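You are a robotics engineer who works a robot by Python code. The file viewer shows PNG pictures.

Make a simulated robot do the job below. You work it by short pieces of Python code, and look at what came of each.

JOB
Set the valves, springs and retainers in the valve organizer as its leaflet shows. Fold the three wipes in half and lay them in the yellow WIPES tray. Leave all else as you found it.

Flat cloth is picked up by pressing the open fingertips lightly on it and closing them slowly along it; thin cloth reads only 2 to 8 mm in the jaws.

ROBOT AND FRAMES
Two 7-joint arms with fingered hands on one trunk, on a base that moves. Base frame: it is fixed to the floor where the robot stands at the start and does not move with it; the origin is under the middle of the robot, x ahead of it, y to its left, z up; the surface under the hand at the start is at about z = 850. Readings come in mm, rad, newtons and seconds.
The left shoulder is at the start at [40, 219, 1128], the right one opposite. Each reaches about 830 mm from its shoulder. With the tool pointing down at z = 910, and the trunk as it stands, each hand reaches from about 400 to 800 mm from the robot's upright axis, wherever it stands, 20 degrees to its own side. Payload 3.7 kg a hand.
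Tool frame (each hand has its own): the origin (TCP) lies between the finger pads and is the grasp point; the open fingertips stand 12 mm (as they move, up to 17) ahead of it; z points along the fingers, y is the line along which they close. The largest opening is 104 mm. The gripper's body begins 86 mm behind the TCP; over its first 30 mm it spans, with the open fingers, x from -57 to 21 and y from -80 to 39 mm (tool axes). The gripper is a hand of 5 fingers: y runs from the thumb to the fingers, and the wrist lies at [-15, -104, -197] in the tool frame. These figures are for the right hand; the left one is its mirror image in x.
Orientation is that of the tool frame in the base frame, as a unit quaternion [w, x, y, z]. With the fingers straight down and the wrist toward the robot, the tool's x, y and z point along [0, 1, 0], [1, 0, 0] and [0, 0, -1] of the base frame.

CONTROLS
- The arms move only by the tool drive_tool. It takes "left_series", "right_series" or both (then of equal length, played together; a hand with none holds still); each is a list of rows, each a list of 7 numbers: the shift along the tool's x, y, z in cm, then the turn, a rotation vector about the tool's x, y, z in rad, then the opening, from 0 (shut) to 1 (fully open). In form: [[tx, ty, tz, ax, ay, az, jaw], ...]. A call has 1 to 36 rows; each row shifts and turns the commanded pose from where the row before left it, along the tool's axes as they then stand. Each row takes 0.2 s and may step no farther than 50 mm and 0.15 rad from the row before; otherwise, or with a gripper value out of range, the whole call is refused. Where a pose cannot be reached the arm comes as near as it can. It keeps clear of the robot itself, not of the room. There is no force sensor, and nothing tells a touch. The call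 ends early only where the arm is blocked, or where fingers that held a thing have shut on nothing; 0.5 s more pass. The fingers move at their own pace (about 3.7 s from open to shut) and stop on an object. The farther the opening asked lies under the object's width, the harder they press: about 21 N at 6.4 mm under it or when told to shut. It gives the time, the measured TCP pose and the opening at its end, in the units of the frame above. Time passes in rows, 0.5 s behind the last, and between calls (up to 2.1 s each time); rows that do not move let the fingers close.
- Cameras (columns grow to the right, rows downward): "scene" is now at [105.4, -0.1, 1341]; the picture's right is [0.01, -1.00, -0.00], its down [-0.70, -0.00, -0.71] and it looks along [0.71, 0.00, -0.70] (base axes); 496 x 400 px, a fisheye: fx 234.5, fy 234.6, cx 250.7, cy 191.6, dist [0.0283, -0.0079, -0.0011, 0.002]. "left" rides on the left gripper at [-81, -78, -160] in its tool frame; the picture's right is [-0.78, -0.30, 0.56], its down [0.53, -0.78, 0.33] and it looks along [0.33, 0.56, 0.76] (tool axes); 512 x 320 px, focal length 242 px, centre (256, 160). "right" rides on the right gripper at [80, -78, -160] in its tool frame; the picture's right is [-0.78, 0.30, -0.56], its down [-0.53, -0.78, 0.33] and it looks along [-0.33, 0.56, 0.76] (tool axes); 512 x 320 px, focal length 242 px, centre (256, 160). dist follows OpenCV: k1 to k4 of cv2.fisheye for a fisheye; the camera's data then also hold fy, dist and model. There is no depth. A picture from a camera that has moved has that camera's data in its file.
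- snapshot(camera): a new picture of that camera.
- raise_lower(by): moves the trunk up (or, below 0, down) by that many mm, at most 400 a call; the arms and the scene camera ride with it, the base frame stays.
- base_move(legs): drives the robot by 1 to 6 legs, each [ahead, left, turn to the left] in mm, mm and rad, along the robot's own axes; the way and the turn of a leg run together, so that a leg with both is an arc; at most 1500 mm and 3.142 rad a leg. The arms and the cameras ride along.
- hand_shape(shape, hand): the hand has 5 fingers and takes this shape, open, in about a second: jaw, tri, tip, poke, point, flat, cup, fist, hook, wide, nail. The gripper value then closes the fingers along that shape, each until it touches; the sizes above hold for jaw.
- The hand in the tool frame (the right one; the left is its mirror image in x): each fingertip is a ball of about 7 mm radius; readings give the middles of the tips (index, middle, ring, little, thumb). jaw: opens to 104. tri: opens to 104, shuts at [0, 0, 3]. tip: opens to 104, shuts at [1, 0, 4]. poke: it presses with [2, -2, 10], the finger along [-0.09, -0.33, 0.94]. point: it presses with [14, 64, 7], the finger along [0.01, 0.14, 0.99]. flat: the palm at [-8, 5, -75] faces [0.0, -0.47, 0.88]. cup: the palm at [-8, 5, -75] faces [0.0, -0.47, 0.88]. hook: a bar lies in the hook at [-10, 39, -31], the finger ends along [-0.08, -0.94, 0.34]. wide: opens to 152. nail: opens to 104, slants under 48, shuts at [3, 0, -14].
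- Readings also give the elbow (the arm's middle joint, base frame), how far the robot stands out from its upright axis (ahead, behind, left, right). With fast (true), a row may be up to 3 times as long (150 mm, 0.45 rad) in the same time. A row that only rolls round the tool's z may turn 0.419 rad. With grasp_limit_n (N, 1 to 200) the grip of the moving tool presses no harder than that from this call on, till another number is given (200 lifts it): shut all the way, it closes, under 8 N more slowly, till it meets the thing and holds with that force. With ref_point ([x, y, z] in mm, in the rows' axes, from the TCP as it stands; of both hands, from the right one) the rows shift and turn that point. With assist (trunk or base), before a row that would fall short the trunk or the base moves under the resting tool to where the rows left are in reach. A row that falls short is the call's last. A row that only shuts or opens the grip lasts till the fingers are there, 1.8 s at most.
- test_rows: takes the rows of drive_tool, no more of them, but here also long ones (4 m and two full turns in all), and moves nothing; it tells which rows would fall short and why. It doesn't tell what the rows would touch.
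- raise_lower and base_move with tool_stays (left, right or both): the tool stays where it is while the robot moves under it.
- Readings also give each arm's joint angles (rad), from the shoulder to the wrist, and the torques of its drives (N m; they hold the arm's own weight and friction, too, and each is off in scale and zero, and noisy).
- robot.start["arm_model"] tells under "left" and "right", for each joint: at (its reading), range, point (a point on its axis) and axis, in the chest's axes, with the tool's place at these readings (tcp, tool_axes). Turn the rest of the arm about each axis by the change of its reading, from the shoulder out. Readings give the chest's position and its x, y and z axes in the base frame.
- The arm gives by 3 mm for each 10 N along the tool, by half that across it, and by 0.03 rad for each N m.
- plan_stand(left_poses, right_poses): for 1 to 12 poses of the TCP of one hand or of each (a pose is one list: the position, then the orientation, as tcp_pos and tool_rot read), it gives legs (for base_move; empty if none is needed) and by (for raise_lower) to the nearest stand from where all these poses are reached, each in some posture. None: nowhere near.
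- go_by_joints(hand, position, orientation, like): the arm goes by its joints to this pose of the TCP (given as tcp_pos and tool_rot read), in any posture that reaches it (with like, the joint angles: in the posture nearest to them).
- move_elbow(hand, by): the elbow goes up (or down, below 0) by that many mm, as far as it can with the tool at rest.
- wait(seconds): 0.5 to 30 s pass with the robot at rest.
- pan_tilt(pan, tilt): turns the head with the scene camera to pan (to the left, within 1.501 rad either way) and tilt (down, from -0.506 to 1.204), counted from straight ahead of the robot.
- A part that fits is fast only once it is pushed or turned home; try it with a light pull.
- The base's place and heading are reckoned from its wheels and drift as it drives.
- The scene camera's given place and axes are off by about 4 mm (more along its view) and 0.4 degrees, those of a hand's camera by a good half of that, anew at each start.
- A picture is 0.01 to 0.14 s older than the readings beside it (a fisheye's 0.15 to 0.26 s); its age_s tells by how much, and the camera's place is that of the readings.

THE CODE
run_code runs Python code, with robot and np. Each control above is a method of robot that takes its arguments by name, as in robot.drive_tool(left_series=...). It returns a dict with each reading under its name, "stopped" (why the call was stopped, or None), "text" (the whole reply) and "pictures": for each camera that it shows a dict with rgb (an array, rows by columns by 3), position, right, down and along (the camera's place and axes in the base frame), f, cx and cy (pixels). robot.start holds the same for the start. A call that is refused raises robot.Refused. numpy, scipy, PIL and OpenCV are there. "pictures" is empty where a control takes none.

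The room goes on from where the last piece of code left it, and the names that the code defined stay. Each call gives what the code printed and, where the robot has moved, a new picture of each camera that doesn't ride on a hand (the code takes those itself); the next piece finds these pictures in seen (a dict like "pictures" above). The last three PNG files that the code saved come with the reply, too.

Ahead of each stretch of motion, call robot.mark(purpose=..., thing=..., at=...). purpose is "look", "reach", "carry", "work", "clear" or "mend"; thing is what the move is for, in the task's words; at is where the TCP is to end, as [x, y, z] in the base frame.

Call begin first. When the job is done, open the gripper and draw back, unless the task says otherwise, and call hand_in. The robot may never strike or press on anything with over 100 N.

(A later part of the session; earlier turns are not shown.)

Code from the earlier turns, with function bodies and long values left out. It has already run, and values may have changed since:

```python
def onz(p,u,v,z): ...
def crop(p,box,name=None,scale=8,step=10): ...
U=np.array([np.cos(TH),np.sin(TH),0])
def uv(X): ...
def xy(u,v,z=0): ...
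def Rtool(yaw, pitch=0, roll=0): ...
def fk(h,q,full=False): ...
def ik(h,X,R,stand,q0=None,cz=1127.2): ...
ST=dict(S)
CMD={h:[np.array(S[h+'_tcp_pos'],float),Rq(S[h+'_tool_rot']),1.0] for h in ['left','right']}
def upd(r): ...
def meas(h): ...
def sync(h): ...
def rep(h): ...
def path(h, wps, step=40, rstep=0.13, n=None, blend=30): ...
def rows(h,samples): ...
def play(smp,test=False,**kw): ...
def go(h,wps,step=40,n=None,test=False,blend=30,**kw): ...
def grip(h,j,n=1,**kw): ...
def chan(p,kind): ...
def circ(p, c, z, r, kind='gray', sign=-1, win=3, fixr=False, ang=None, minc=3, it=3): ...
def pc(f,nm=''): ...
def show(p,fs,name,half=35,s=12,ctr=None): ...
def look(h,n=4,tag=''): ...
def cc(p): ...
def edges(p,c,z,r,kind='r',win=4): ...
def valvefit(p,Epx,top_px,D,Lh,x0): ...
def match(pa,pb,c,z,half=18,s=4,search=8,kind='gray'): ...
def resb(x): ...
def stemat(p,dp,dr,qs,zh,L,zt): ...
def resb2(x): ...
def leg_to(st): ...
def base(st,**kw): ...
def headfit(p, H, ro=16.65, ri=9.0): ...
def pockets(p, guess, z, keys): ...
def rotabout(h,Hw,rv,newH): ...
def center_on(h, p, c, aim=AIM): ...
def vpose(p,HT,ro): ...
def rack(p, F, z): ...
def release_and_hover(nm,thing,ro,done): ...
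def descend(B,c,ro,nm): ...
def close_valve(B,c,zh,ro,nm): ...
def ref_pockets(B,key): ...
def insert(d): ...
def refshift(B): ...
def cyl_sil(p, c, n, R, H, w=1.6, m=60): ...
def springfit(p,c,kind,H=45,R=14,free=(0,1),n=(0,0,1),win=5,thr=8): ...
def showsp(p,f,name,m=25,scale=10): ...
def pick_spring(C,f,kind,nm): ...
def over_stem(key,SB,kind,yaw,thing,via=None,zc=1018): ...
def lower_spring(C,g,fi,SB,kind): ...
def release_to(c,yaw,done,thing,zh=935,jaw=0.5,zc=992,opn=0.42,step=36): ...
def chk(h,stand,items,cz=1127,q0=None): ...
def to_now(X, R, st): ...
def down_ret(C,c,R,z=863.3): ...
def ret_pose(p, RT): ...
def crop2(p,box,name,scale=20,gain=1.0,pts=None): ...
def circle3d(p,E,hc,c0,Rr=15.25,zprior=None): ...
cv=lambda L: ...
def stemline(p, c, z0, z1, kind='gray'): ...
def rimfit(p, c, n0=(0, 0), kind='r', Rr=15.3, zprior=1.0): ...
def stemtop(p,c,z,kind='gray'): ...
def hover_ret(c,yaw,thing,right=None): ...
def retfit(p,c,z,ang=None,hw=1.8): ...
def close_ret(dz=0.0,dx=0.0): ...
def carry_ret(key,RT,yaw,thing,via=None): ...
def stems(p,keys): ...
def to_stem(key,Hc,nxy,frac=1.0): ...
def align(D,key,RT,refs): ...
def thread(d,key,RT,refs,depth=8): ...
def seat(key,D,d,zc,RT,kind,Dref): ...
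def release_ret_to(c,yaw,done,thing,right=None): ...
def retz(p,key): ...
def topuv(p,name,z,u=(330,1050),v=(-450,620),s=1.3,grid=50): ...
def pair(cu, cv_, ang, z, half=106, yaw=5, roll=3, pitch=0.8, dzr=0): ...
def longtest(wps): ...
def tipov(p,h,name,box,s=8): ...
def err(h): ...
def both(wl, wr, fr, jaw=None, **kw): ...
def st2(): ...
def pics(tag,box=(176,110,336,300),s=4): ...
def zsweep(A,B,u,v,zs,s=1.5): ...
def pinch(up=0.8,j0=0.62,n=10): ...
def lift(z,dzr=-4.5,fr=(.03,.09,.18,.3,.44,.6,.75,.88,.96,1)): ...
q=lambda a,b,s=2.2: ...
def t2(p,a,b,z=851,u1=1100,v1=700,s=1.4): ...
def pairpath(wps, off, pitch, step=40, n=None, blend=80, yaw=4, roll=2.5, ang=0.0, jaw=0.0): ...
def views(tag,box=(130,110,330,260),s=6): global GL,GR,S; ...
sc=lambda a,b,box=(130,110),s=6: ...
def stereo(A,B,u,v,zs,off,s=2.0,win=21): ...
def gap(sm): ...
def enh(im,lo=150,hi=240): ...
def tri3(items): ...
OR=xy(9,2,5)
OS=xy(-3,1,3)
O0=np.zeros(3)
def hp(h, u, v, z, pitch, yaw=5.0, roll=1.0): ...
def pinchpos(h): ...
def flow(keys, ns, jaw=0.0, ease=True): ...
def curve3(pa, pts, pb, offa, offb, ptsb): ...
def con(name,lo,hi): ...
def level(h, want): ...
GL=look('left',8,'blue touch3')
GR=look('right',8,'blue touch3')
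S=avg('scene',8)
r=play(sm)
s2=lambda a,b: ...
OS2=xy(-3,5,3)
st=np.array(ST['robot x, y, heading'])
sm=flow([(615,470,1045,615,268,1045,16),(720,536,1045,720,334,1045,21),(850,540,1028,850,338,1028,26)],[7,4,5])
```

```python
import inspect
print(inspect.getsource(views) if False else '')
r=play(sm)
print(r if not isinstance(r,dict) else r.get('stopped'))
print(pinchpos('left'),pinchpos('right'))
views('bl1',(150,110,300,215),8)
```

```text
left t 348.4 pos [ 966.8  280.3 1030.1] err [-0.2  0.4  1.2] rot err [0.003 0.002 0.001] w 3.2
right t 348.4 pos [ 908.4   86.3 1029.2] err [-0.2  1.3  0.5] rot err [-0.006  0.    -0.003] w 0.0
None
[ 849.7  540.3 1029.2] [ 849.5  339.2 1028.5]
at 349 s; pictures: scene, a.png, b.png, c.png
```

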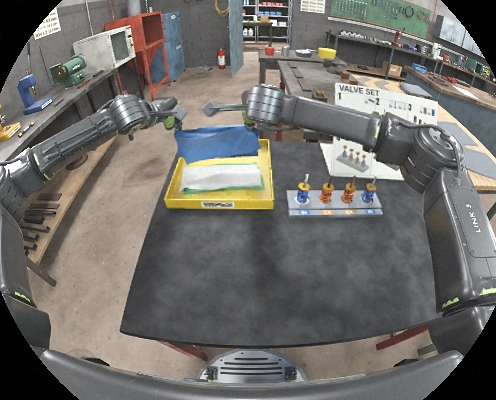

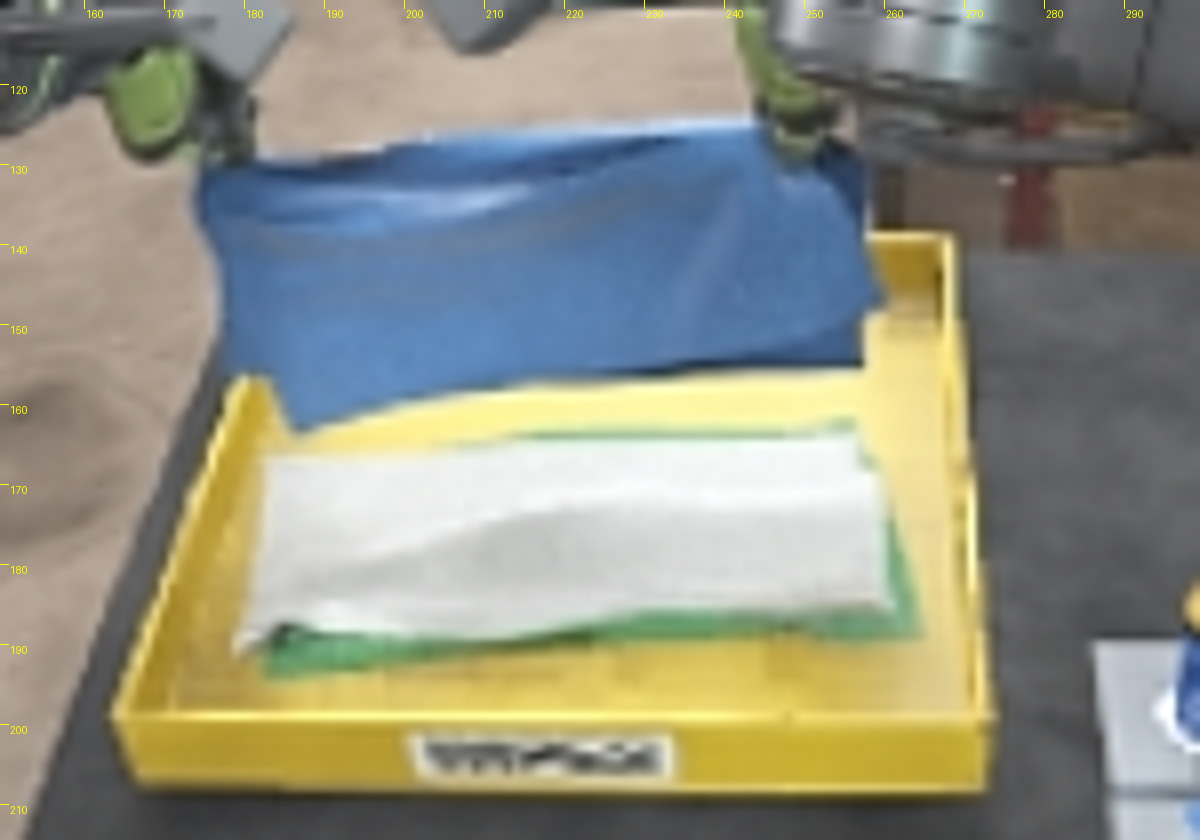

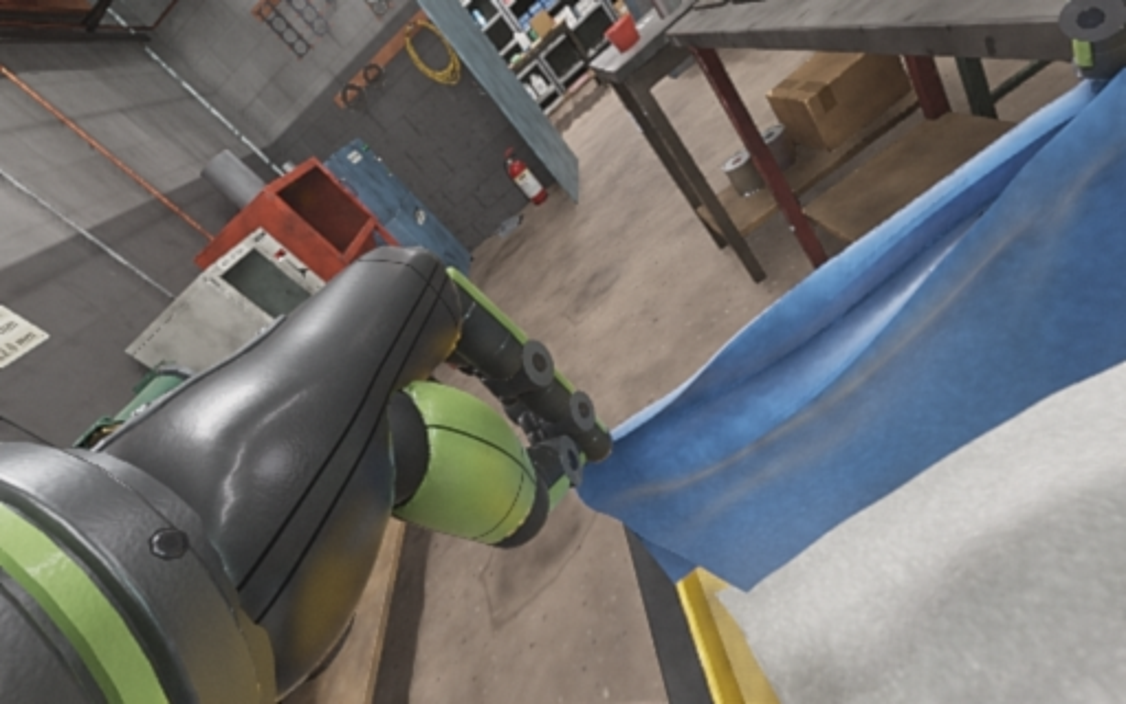

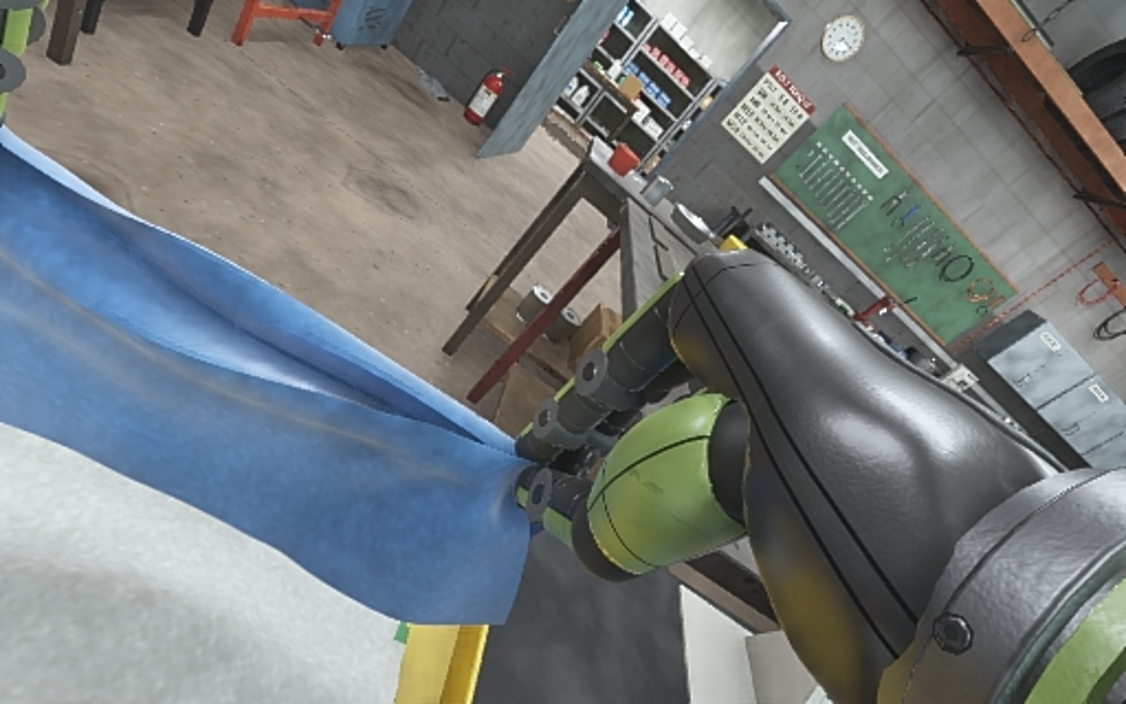

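```python
box=(150,110,300,215)
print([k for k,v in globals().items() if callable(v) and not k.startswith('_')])
import inspect
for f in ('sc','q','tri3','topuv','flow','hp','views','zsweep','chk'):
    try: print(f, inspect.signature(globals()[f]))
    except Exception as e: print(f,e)
print(O0,OR,OS)
topuv(S,'a.png',885,(680,1040),(250,600),3,20)
# near-left corner
print(tri3([(S,*sc(297,433,box,8),OS),(GL,*q(748,591),O0)]))
# near-right corner
print(tri3([(S,*sc(884,305,box,8),OS),(GR,*q(505,624),OR)]))
```

```text
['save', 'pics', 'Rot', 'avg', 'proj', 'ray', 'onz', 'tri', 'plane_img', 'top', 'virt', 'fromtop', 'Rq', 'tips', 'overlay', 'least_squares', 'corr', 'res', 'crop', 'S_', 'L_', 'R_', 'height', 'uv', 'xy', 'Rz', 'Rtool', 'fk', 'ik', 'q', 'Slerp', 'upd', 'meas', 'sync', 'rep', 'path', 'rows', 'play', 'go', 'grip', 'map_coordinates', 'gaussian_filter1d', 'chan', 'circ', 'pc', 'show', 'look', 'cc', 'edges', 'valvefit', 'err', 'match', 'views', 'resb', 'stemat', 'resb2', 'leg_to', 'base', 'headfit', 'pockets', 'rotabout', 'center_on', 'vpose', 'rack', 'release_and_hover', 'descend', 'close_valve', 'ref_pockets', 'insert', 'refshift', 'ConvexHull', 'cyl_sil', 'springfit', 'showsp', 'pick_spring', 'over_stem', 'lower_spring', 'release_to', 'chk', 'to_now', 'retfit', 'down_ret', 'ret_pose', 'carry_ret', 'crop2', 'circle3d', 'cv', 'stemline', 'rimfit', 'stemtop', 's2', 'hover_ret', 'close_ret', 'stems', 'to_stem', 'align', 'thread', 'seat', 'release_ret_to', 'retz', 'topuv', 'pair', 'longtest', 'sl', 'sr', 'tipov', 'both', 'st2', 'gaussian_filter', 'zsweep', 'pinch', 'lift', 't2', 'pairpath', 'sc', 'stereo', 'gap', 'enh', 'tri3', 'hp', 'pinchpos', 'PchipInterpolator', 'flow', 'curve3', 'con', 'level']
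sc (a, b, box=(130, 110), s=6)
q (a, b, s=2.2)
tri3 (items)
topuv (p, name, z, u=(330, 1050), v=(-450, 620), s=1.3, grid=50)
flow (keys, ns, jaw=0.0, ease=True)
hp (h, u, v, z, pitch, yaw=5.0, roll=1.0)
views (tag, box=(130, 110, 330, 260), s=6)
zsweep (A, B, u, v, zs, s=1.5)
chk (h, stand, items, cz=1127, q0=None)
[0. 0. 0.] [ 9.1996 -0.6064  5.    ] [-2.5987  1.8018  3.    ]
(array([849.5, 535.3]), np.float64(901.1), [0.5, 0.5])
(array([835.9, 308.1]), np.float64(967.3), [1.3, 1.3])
at 349 s; pictures: a.png
```

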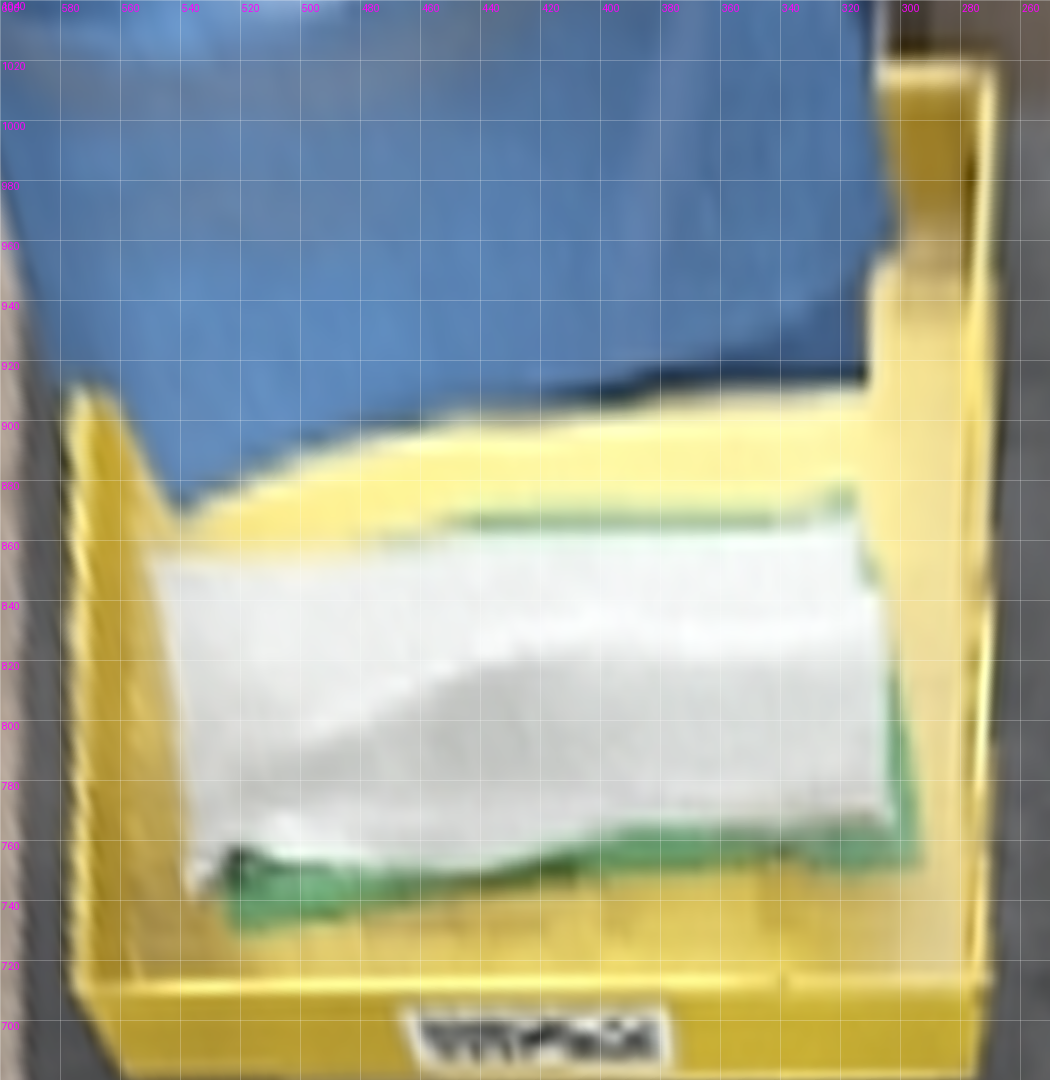

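```python
robot.mark(purpose="carry",thing="blue wipe, folded, into the yellow WIPES tray",at=[float(x) for x in xy(965,530,880)])
sm=flow([(861,541,996,861,339,996,26),(861,531,974,861,329,974,26)],[3,2])
print(gap(sm))
r=play(sm)
print(pinchpos('left'),pinchpos('right'))
views('bl2',(150,110,300,215),8)
```

```text
[8, 8, 8, 8, 8]
left t 350.6 pos [974.4 268.2 975.8] err [-0.6  0.   0.9] rot err [ 0.004 -0.002  0.003] w 3.2
right t 350.6 pos [916.7  74.3 975.3] err [0.1 1.  0.6] rot err [-0.005 -0.001 -0.004] w 0.0
[860.4 530.9 974.9] [860.8 330.  974.5]
at 351 s; pictures: scene, a.png, b.png, c.png
```

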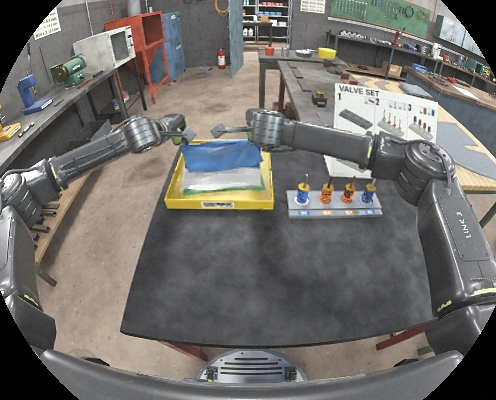

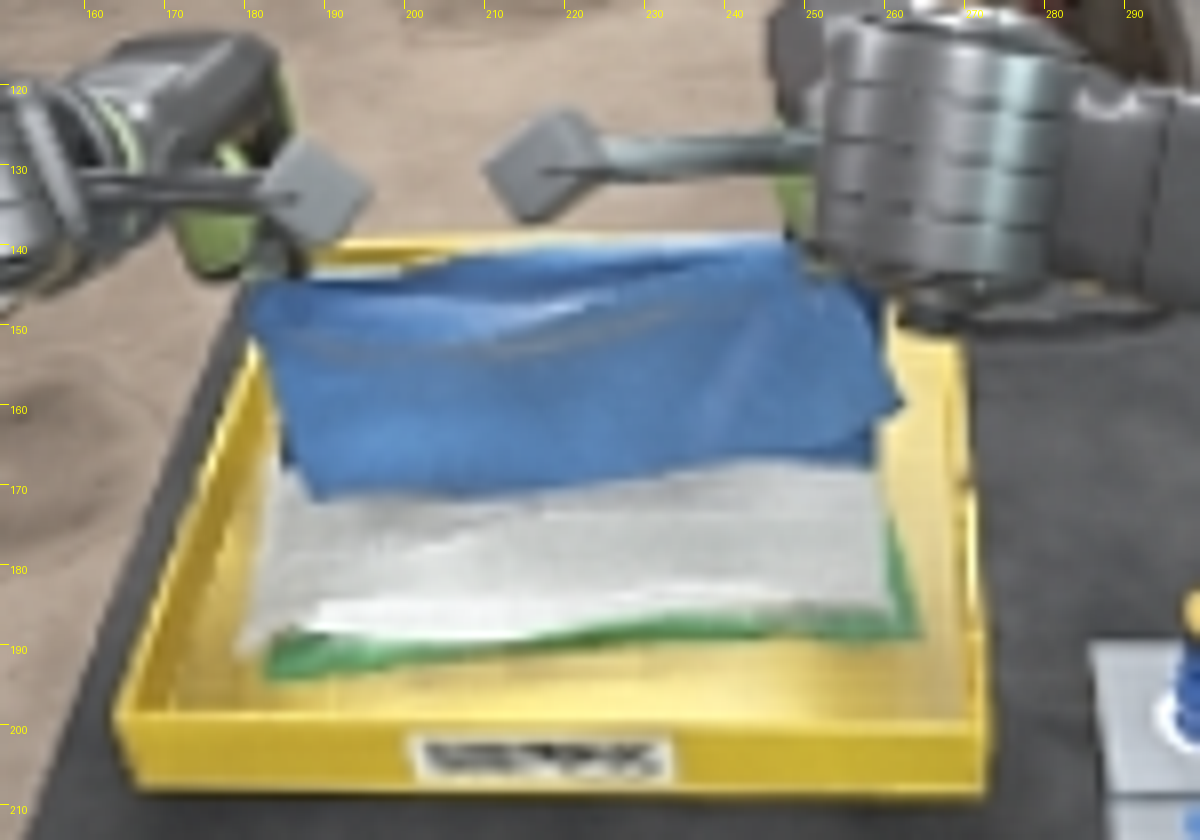

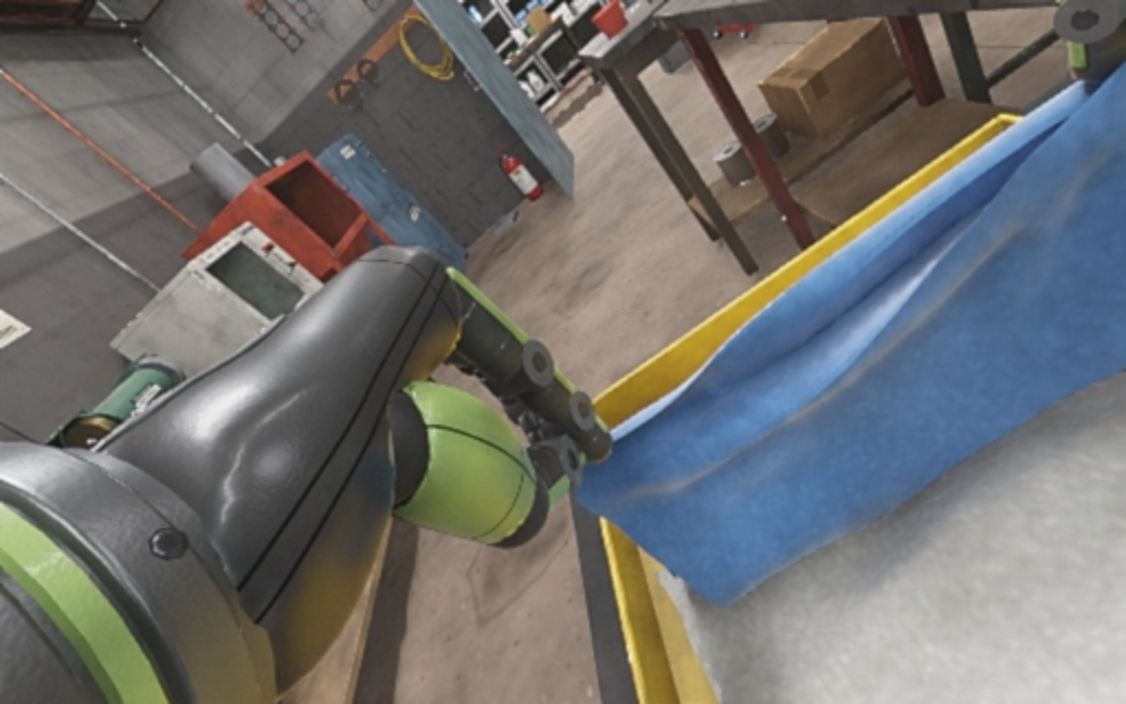

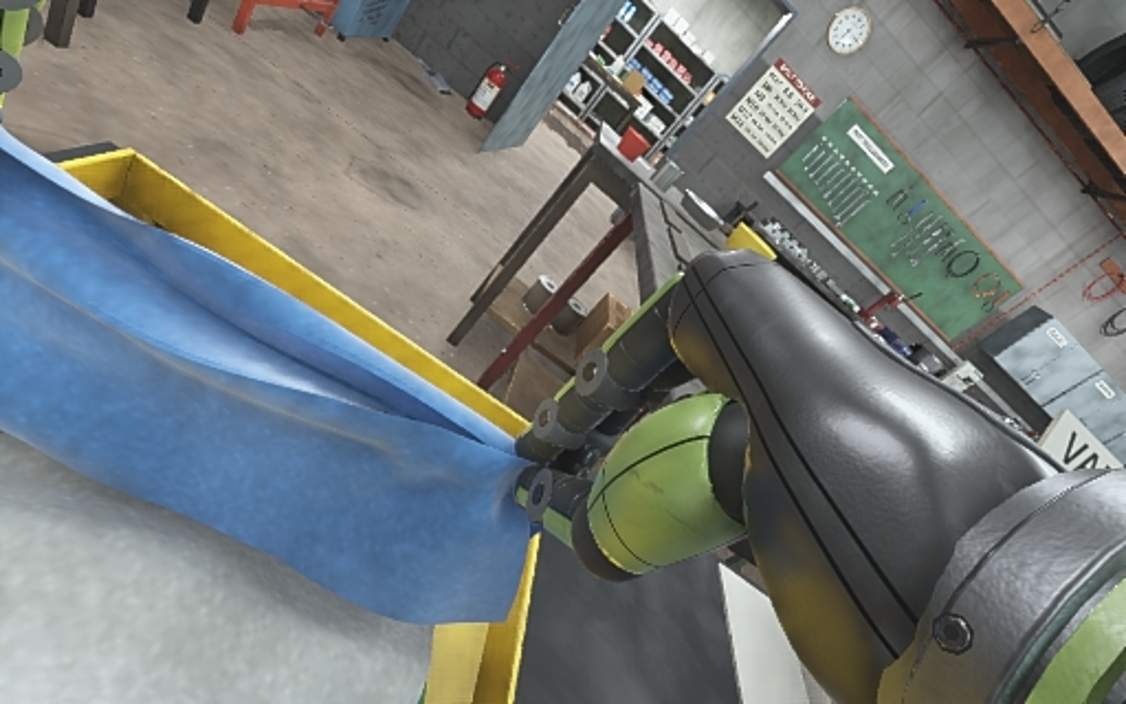

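```python
print('near-left',tri3([(S,*sc(313,502,box,8),OS),(GL,*q(724,608),O0)]))
print('far-left',tri3([(S,*sc(281,468,box,8),OS),(GL,*q(668,574),O0)]))
print('near-right',tri3([(S,*sc(906,408,box,8),OS),(GR,*q(505,622),OR)]))
for z in (865,870,875):
    print(z,'far-right',uv(onz(S,*sc(872,468,box,8),z)),'far-left',uv(onz(S,*sc(281,468,box,8),z)),'near-left',uv(onz(S,*sc(313,502,box,8),z)))
```

```text
near-left (array([843.1, 532.6]), np.float64(872.5), [0.6, 0.6])
far-left (array([880.1, 557. ]), np.float64(860.5), [0.2, 0.2])
near-right (array([849.5, 298.2]), np.float64(911.9), [1.8, 1.8])
865 far-right [872.6745 307.6786] far-left [873.7562 552.6677] near-left [851.4797 534.0722]
870 far-right [866.4541 307.9075] far-left [867.5245 550.3259] near-left [845.4817 531.9256]
875 far-right [860.2337 308.1365] far-left [861.2927 547.9841] near-left [839.4838 529.7789]
at 351 s; pictures: none, as the robot has not moved
```

```python
sm=flow([(890,531,967,888,330,961,26),(918,531,950,888,333,934,26)],[3,3])
print(gap(sm))
r=play(sm)
print(pinchpos('left'),pinchpos('right'))
views('bl3',(150,110,300,215),8)
```

```text
[8, 8, 8, 8, 11, 13]
left t 353.4 pos [1030.5  252.2  952.6] err [0.8 0.  1.7] rot err [-0.001 -0.004  0.   ] w 3.2
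right t 353.4 pos [943.4  70.4 935.7] err [-0.2  0.9  1. ] rot err [-0.005 -0.001 -0.004] w 0.0
[918.7 531.2 951.7] [887.5 333.8 934.9]
at 353 s; pictures: scene, a.png, b.png, c.png
```

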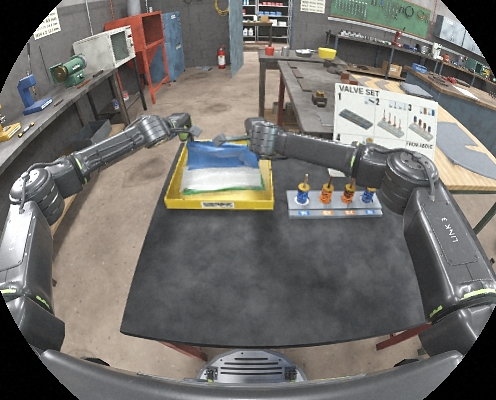

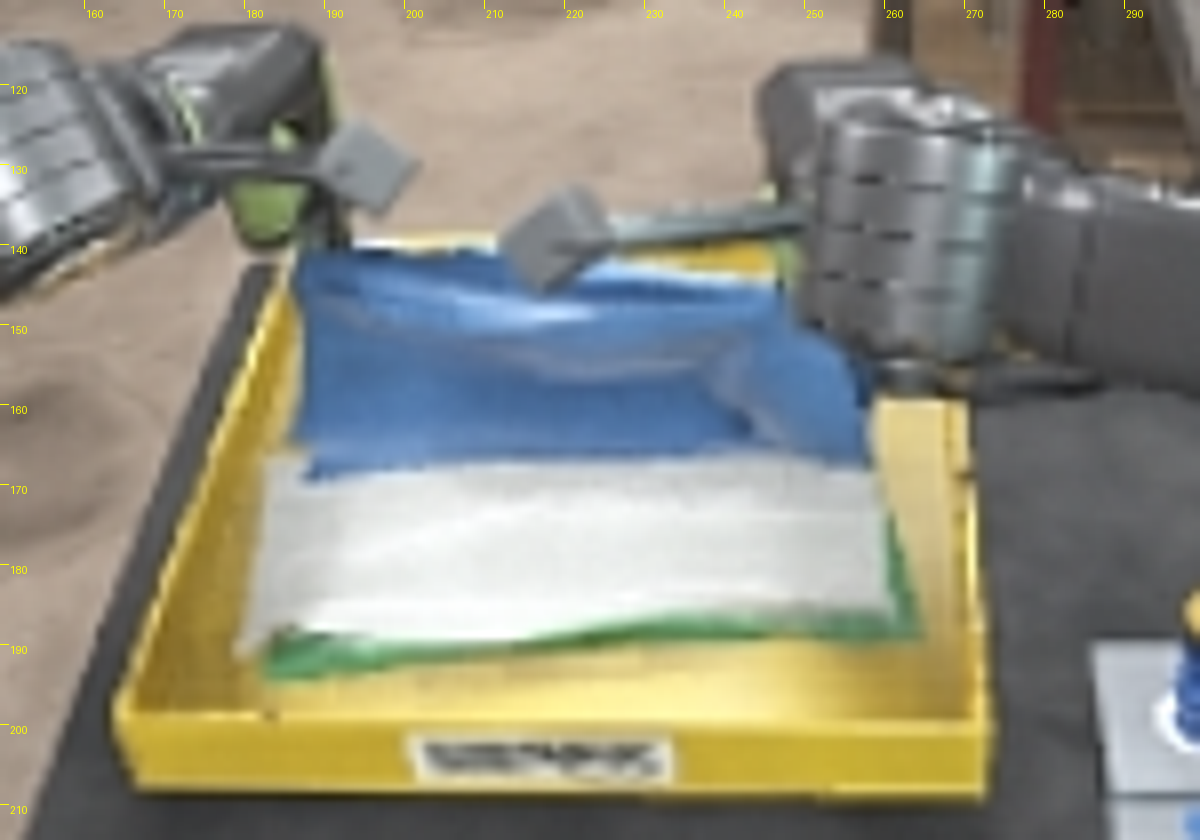

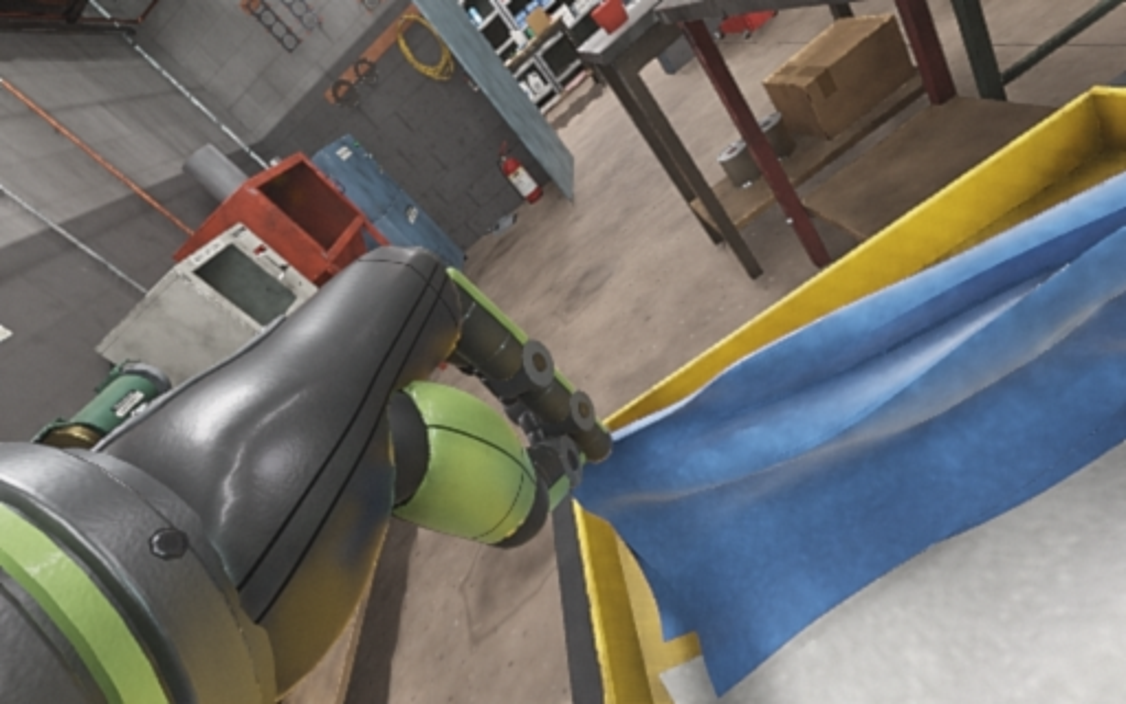

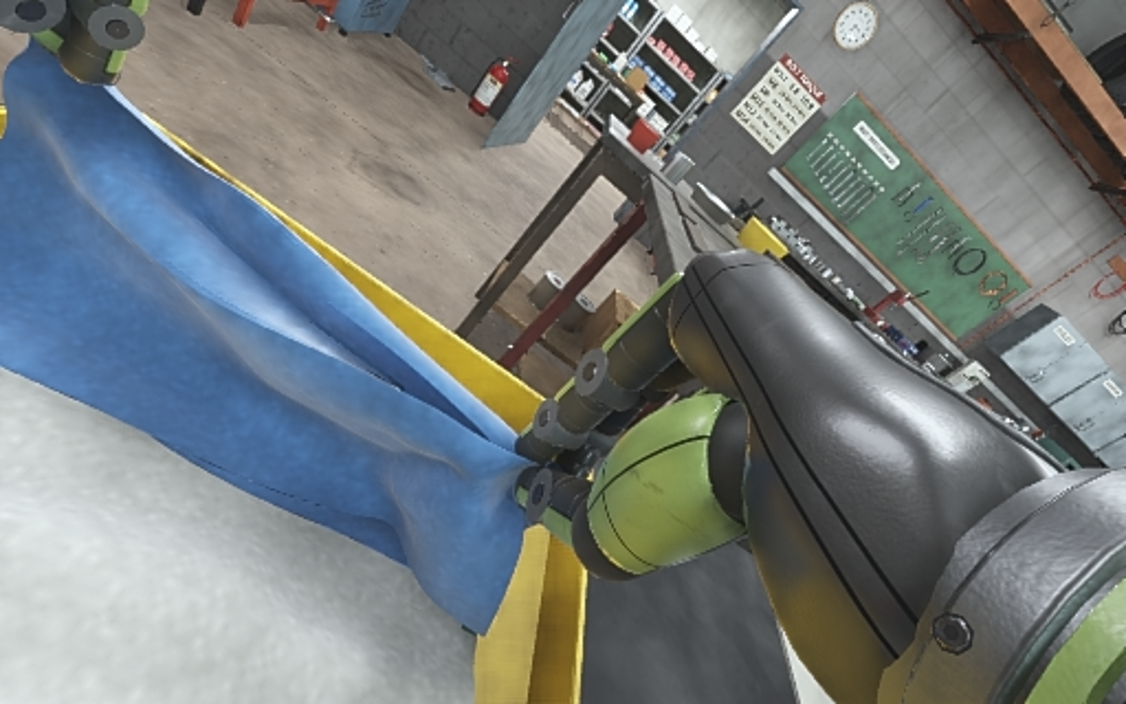

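```python
print('near-left',tri3([(S,*sc(305,481,box,8),OS),(GL,*q(719,697),O0)]))
print('far-left',tri3([(S,*sc(290,445,box,8),OS),(GL,*q(664,642),O0)]))
print('near-right',tri3([(S,*sc(870,468,box,8),OS),(GR,*q(484,636),OR)]))
# far rim via left cam
for a,b in ((608,421),(850,245),(1092,88)):
    print(uv(onz(GL,*q(a,b),885)))
for a,b in ((330,250),(545,400)):
    print(uv(onz(GR,*q(a,b),880)+OR))
for a,b in ((575,505),(600,700)):
    print('left rim',uv(onz(GL,*q(a,b),885)))
sm=flow([(955,530,920,910,333,913,26),(978,529,894,932,333,892,26)],[3,3])
print(gap(sm)); print(play(sm,test=True))
```

```text
near-left (array([862.3, 540.4]), np.float64(867.5), [1.0, 1.0])
far-left (array([890.8, 555.2]), np.float64(864.6), [0.5, 0.5])
near-right (array([867.1, 309.7]), np.float64(869.6), [0.4, 0.4])
[1009.3168  545.0593]
[1017.793   386.9861]
[1012.2368  270.1782]
[1003.8736  456.9016]
[1004.7619  313.7388]
left rim [964.9293 575.6032]
left rim [870.1148 577.3439]
[14, 16, 18, 18, 18, 17]
every row is in reach
left fingertips at the last pose, as now bent (base frame): [[1082.0, 228.0, 893.0], [1096.0, 240.0, 898.0], [1067.0, 269.0, 953.0], [1067.0, 282.0, 956.0], [1086.0, 236.0, 897.0]]
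right fingertips at the last pose, as now bent (base frame): [[985.0, 65.0, 890.0], [981.0, 50.0, 889.0], [949.0, 38.0, 950.0], [943.0, 27.0, 954.0], [974.0, 61.0, 885.0]]
None
at 353 s; pictures: scene
```

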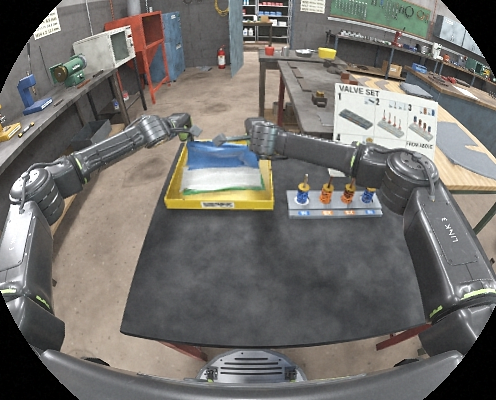

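```python
print([k for k in ST.keys()])
for k in ST:
    if 'elbow' in k: print(k,ST[k],uv(np.array(ST[k])))
p,R,j=CMD['right']
w=p+R@np.array([-15,-104,-197.]);print('wrist',uv(w),w[2])
```

```text
['stopped', 'text', 'clock', 'left_tcp_pos', 'left_tool_rot', 'left_width', 'left_shape', 'left_fingertips', 'left_joint angles', 'left_joint torques', 'left_elbow', 'right_tcp_pos', 'right_tool_rot', 'right_width', 'right_shape', 'right_fingertips', 'right_joint angles', 'right_joint torques', 'right_elbow', 'trunk travel left (down, up)', 'robot x, y, heading', 'stands out', 'chest position', 'chest axes', 'head pan, tilt', 'pictures', 'arm_model', "left joints allow a turn about the tool's z of", "right joints allow a turn about the tool's z of", 'stopped in row 3 (right hand)', 'stopped in row 2 (left hand)', 'stopped in row 3 (left hand)']
left_elbow [663.9, 546.9, 1115.0] [483.7181 711.2521]
right_elbow [525.2, -84.2, 1111.0] [527.7219  66.5905]
wrist [708.773  297.5658] 1065.9522232369354
at 353 s; pictures: none, as the robot has not moved
```

```python
sm=flow([(953,530,922,910,333,913,26),(979,529,893,932,333,890,26)],[3,3])
r=play(sm)
print(pinchpos('left'),pinchpos('right'))
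views('bl4',(150,110,300,215),8)
```

```text
left t 355.8 pos [1088.1  232.8  895.4] err [ 0.4 -0.3  1.5] rot err [-0.001 -0.004  0.   ] w 3.2
right t 355.8 pos [986.2  57.6 891.3] err [0.3 0.4 0.6] rot err [-0.006 -0.003 -0.004] w 0.0
[979.5 528.8 894.5] [932.2 333.5 890.5]
at 356 s; pictures: scene, a.png, b.png, c.png
```

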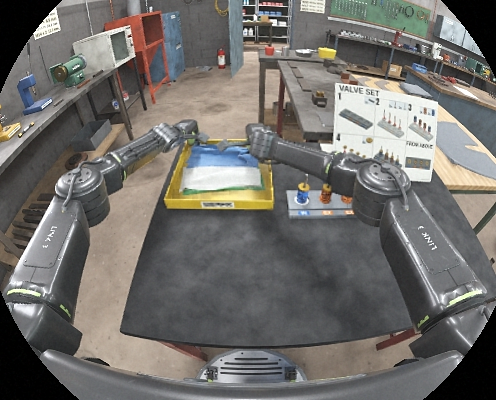

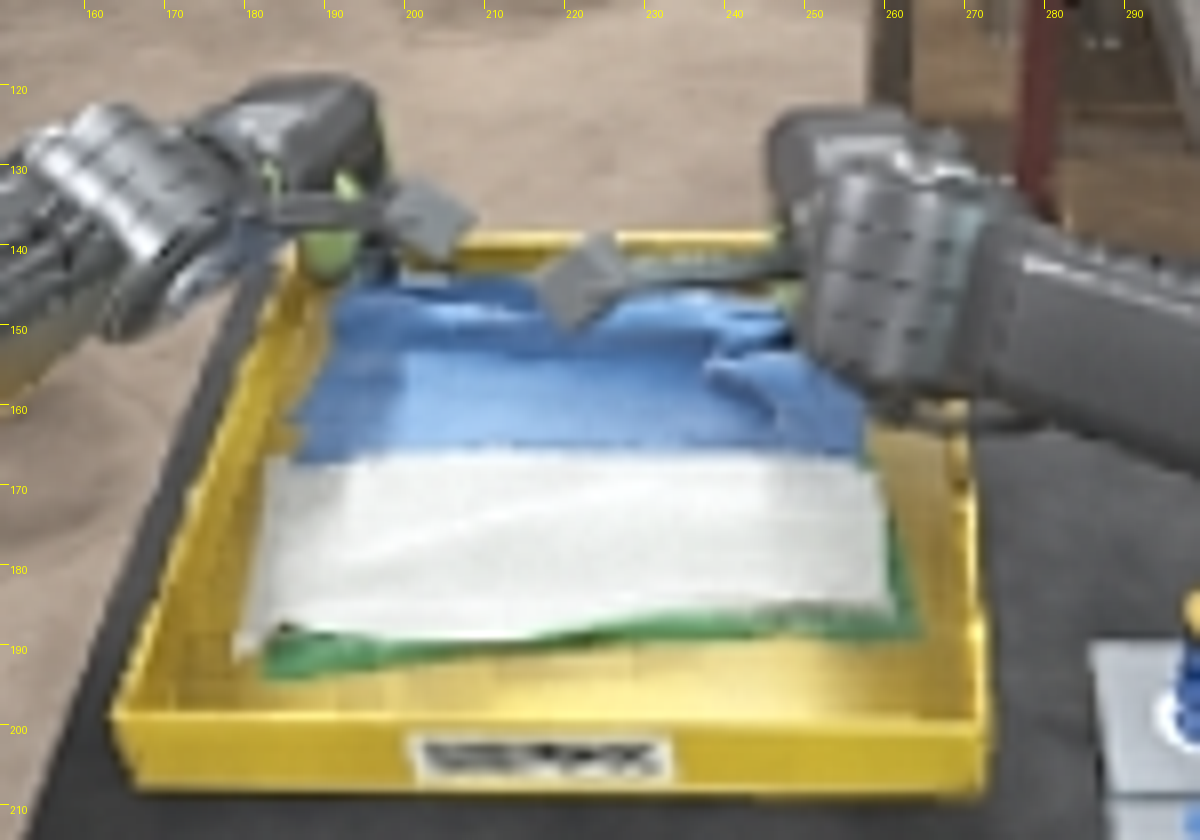

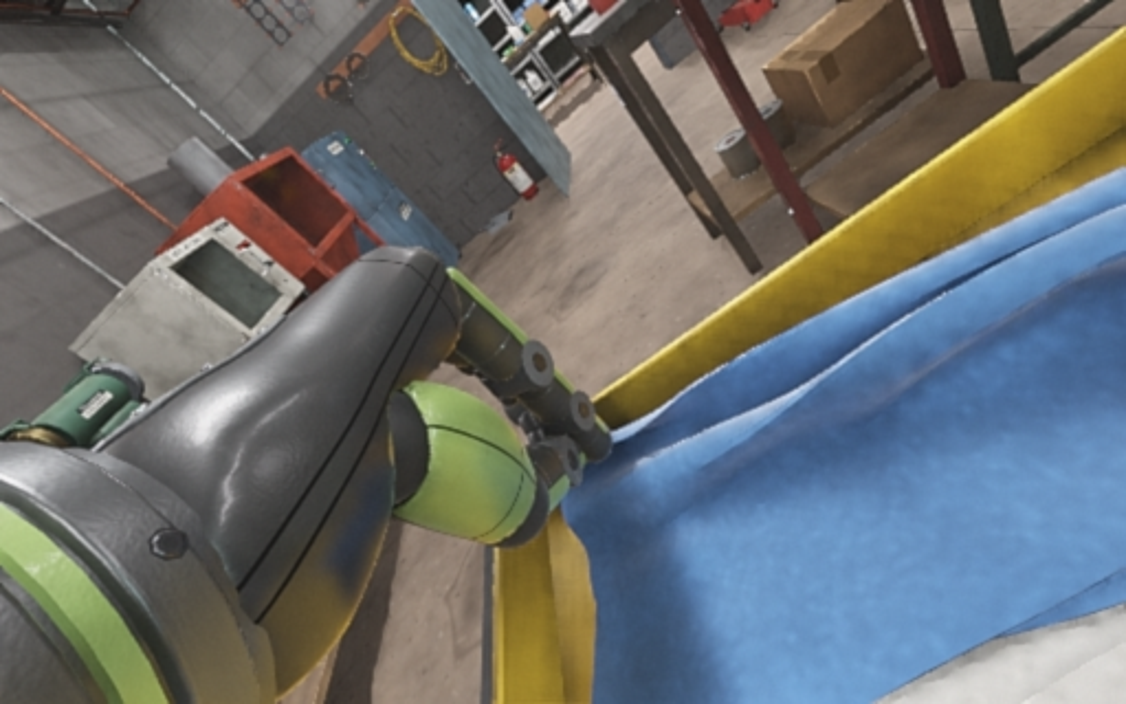

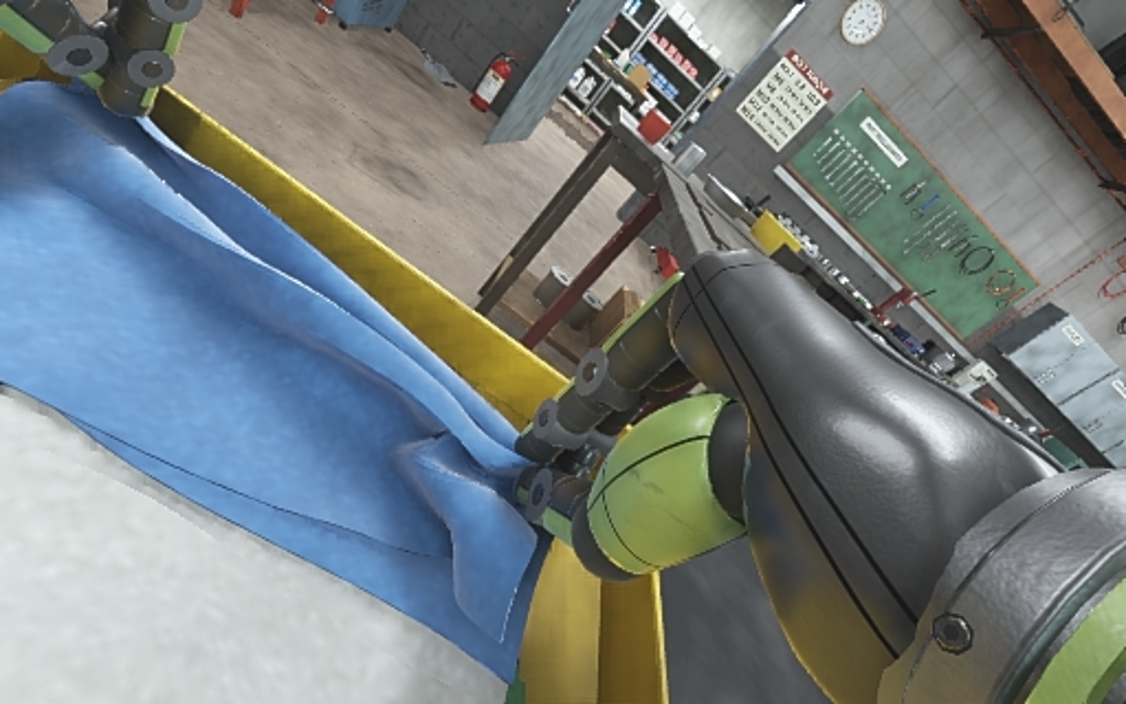

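```python
robot.mark(purpose="clear",thing="blue wipe in the WIPES tray",at=[float(x) for x in xy(860,540,1010)])
play({h:[(CMD[h][0],CMD[h][1],0.25)] for h in ('left','right')})
sm=flow([(972,531,930,926,329,928,26),(870,545,1010,850,320,1010,24)],[2,5],jaw=0.35)
print(gap(sm))
r=play(sm)
views('bl5',(150,110,300,215),8)
```

```text
left t 357.1 pos [1088.1  232.7  895.7] err [ 0.4 -0.4  1.8] rot err [-0.001 -0.004  0.   ] w 25.8
right t 357.1 pos [986.2  57.4 891.4] err [0.3 0.2 0.7] rot err [-0.006 -0.003 -0.004] w 26.0
[20, 22, 24, 27, 29, 32, 33]
left t 359.7 pos [ 987.7  279.9 1012.6] err [0.1 0.8 1.7] rot err [-0.005 -0.003 -0.001] w 34.8
right t 359.7 pos [ 904.1   68.6 1010.9] err [0.4 0.9 0.4] rot err [-0.003 -0.001  0.   ] w 35.6
at 360 s; pictures: scene, a.png, b.png, c.png
```

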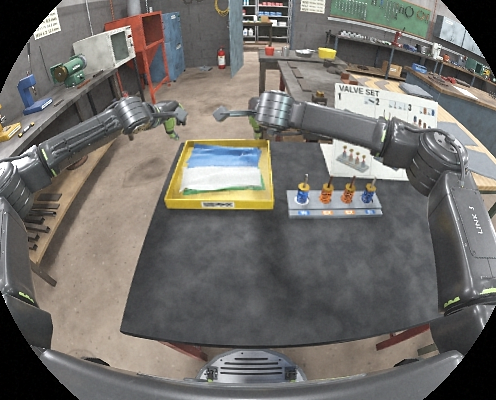

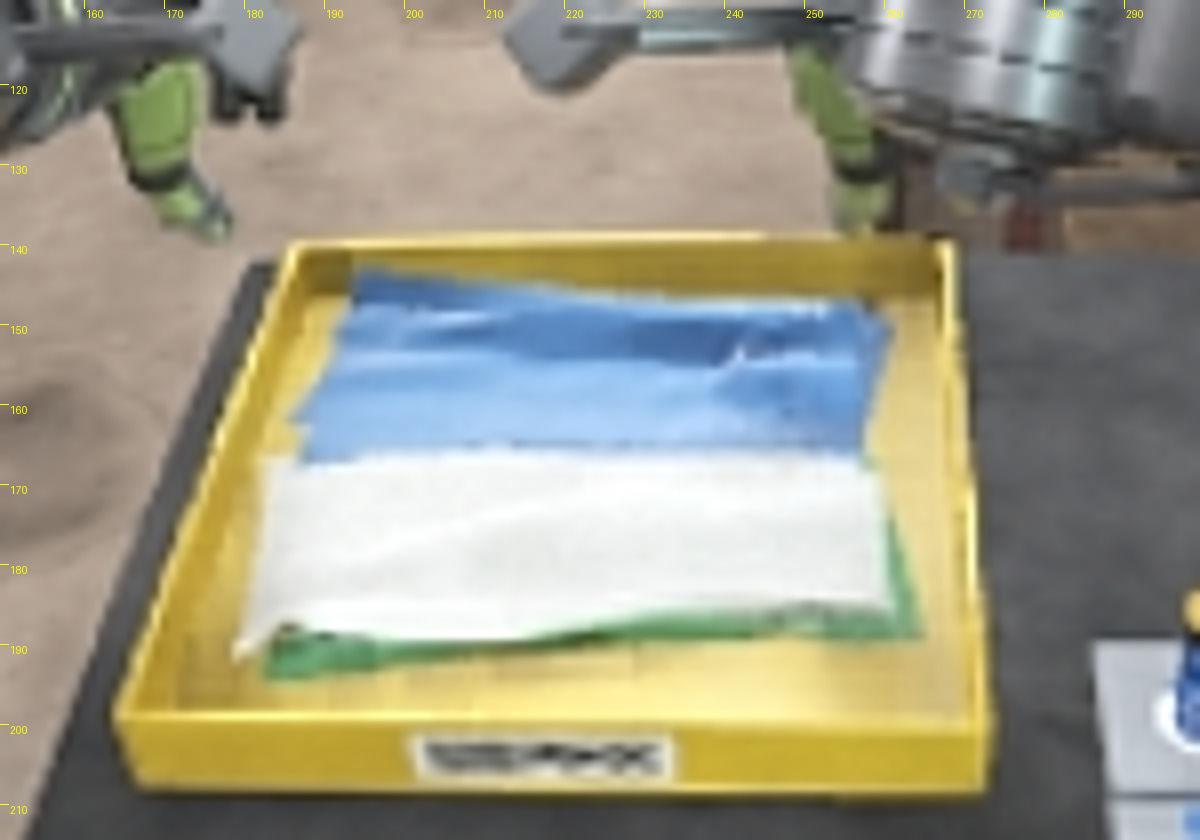

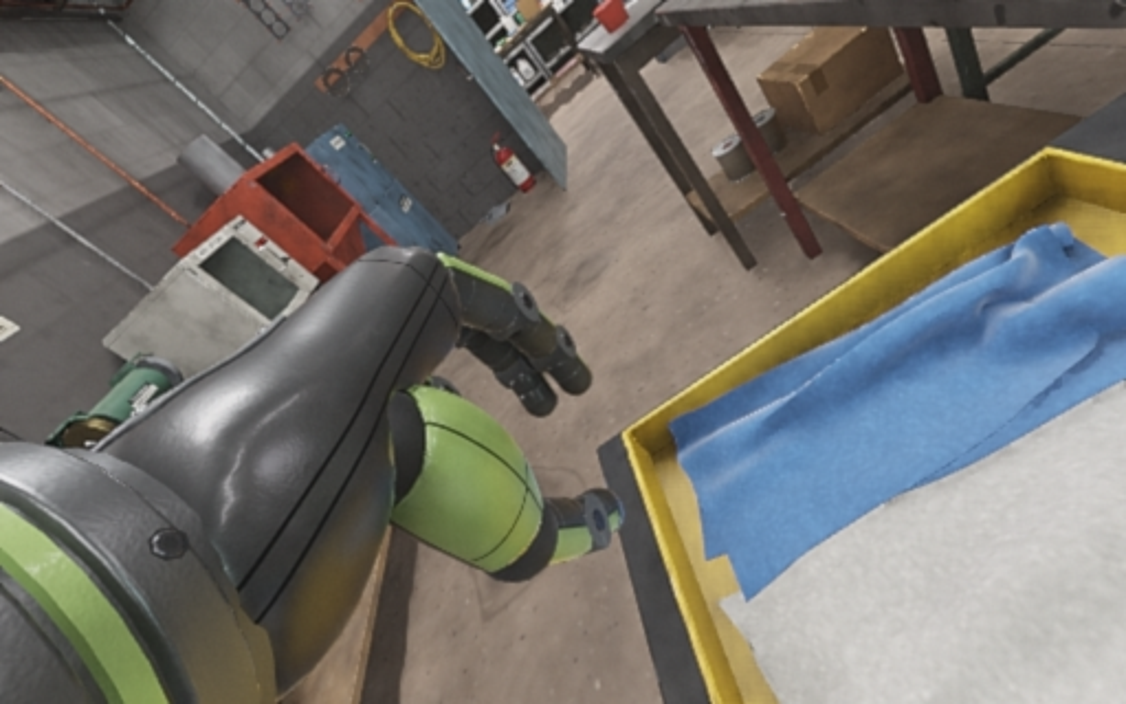

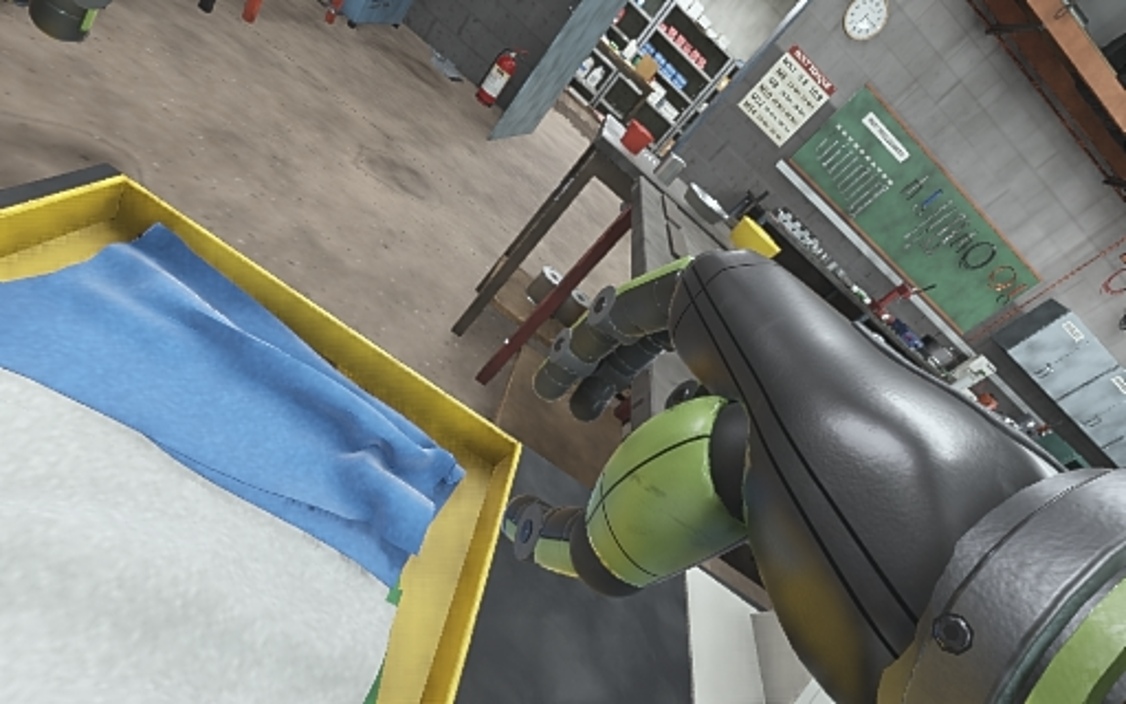

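```python
topuv(GL,'a.png',865,(820,1030),(260,590),3.5,20)
topuv(GR,'b.png',860,(811,1021),(258,588),3.5,20)
crop(GR,'c.png',(120,170,250,290),8) if False else None
from PIL import Image
Image.fromarray(GR['rgb'][170:290,120:250]).resize((1170,1080),Image.BICUBIC).save('c.png')
```

```text
at 360 s; pictures: a.png, b.png, c.png
```

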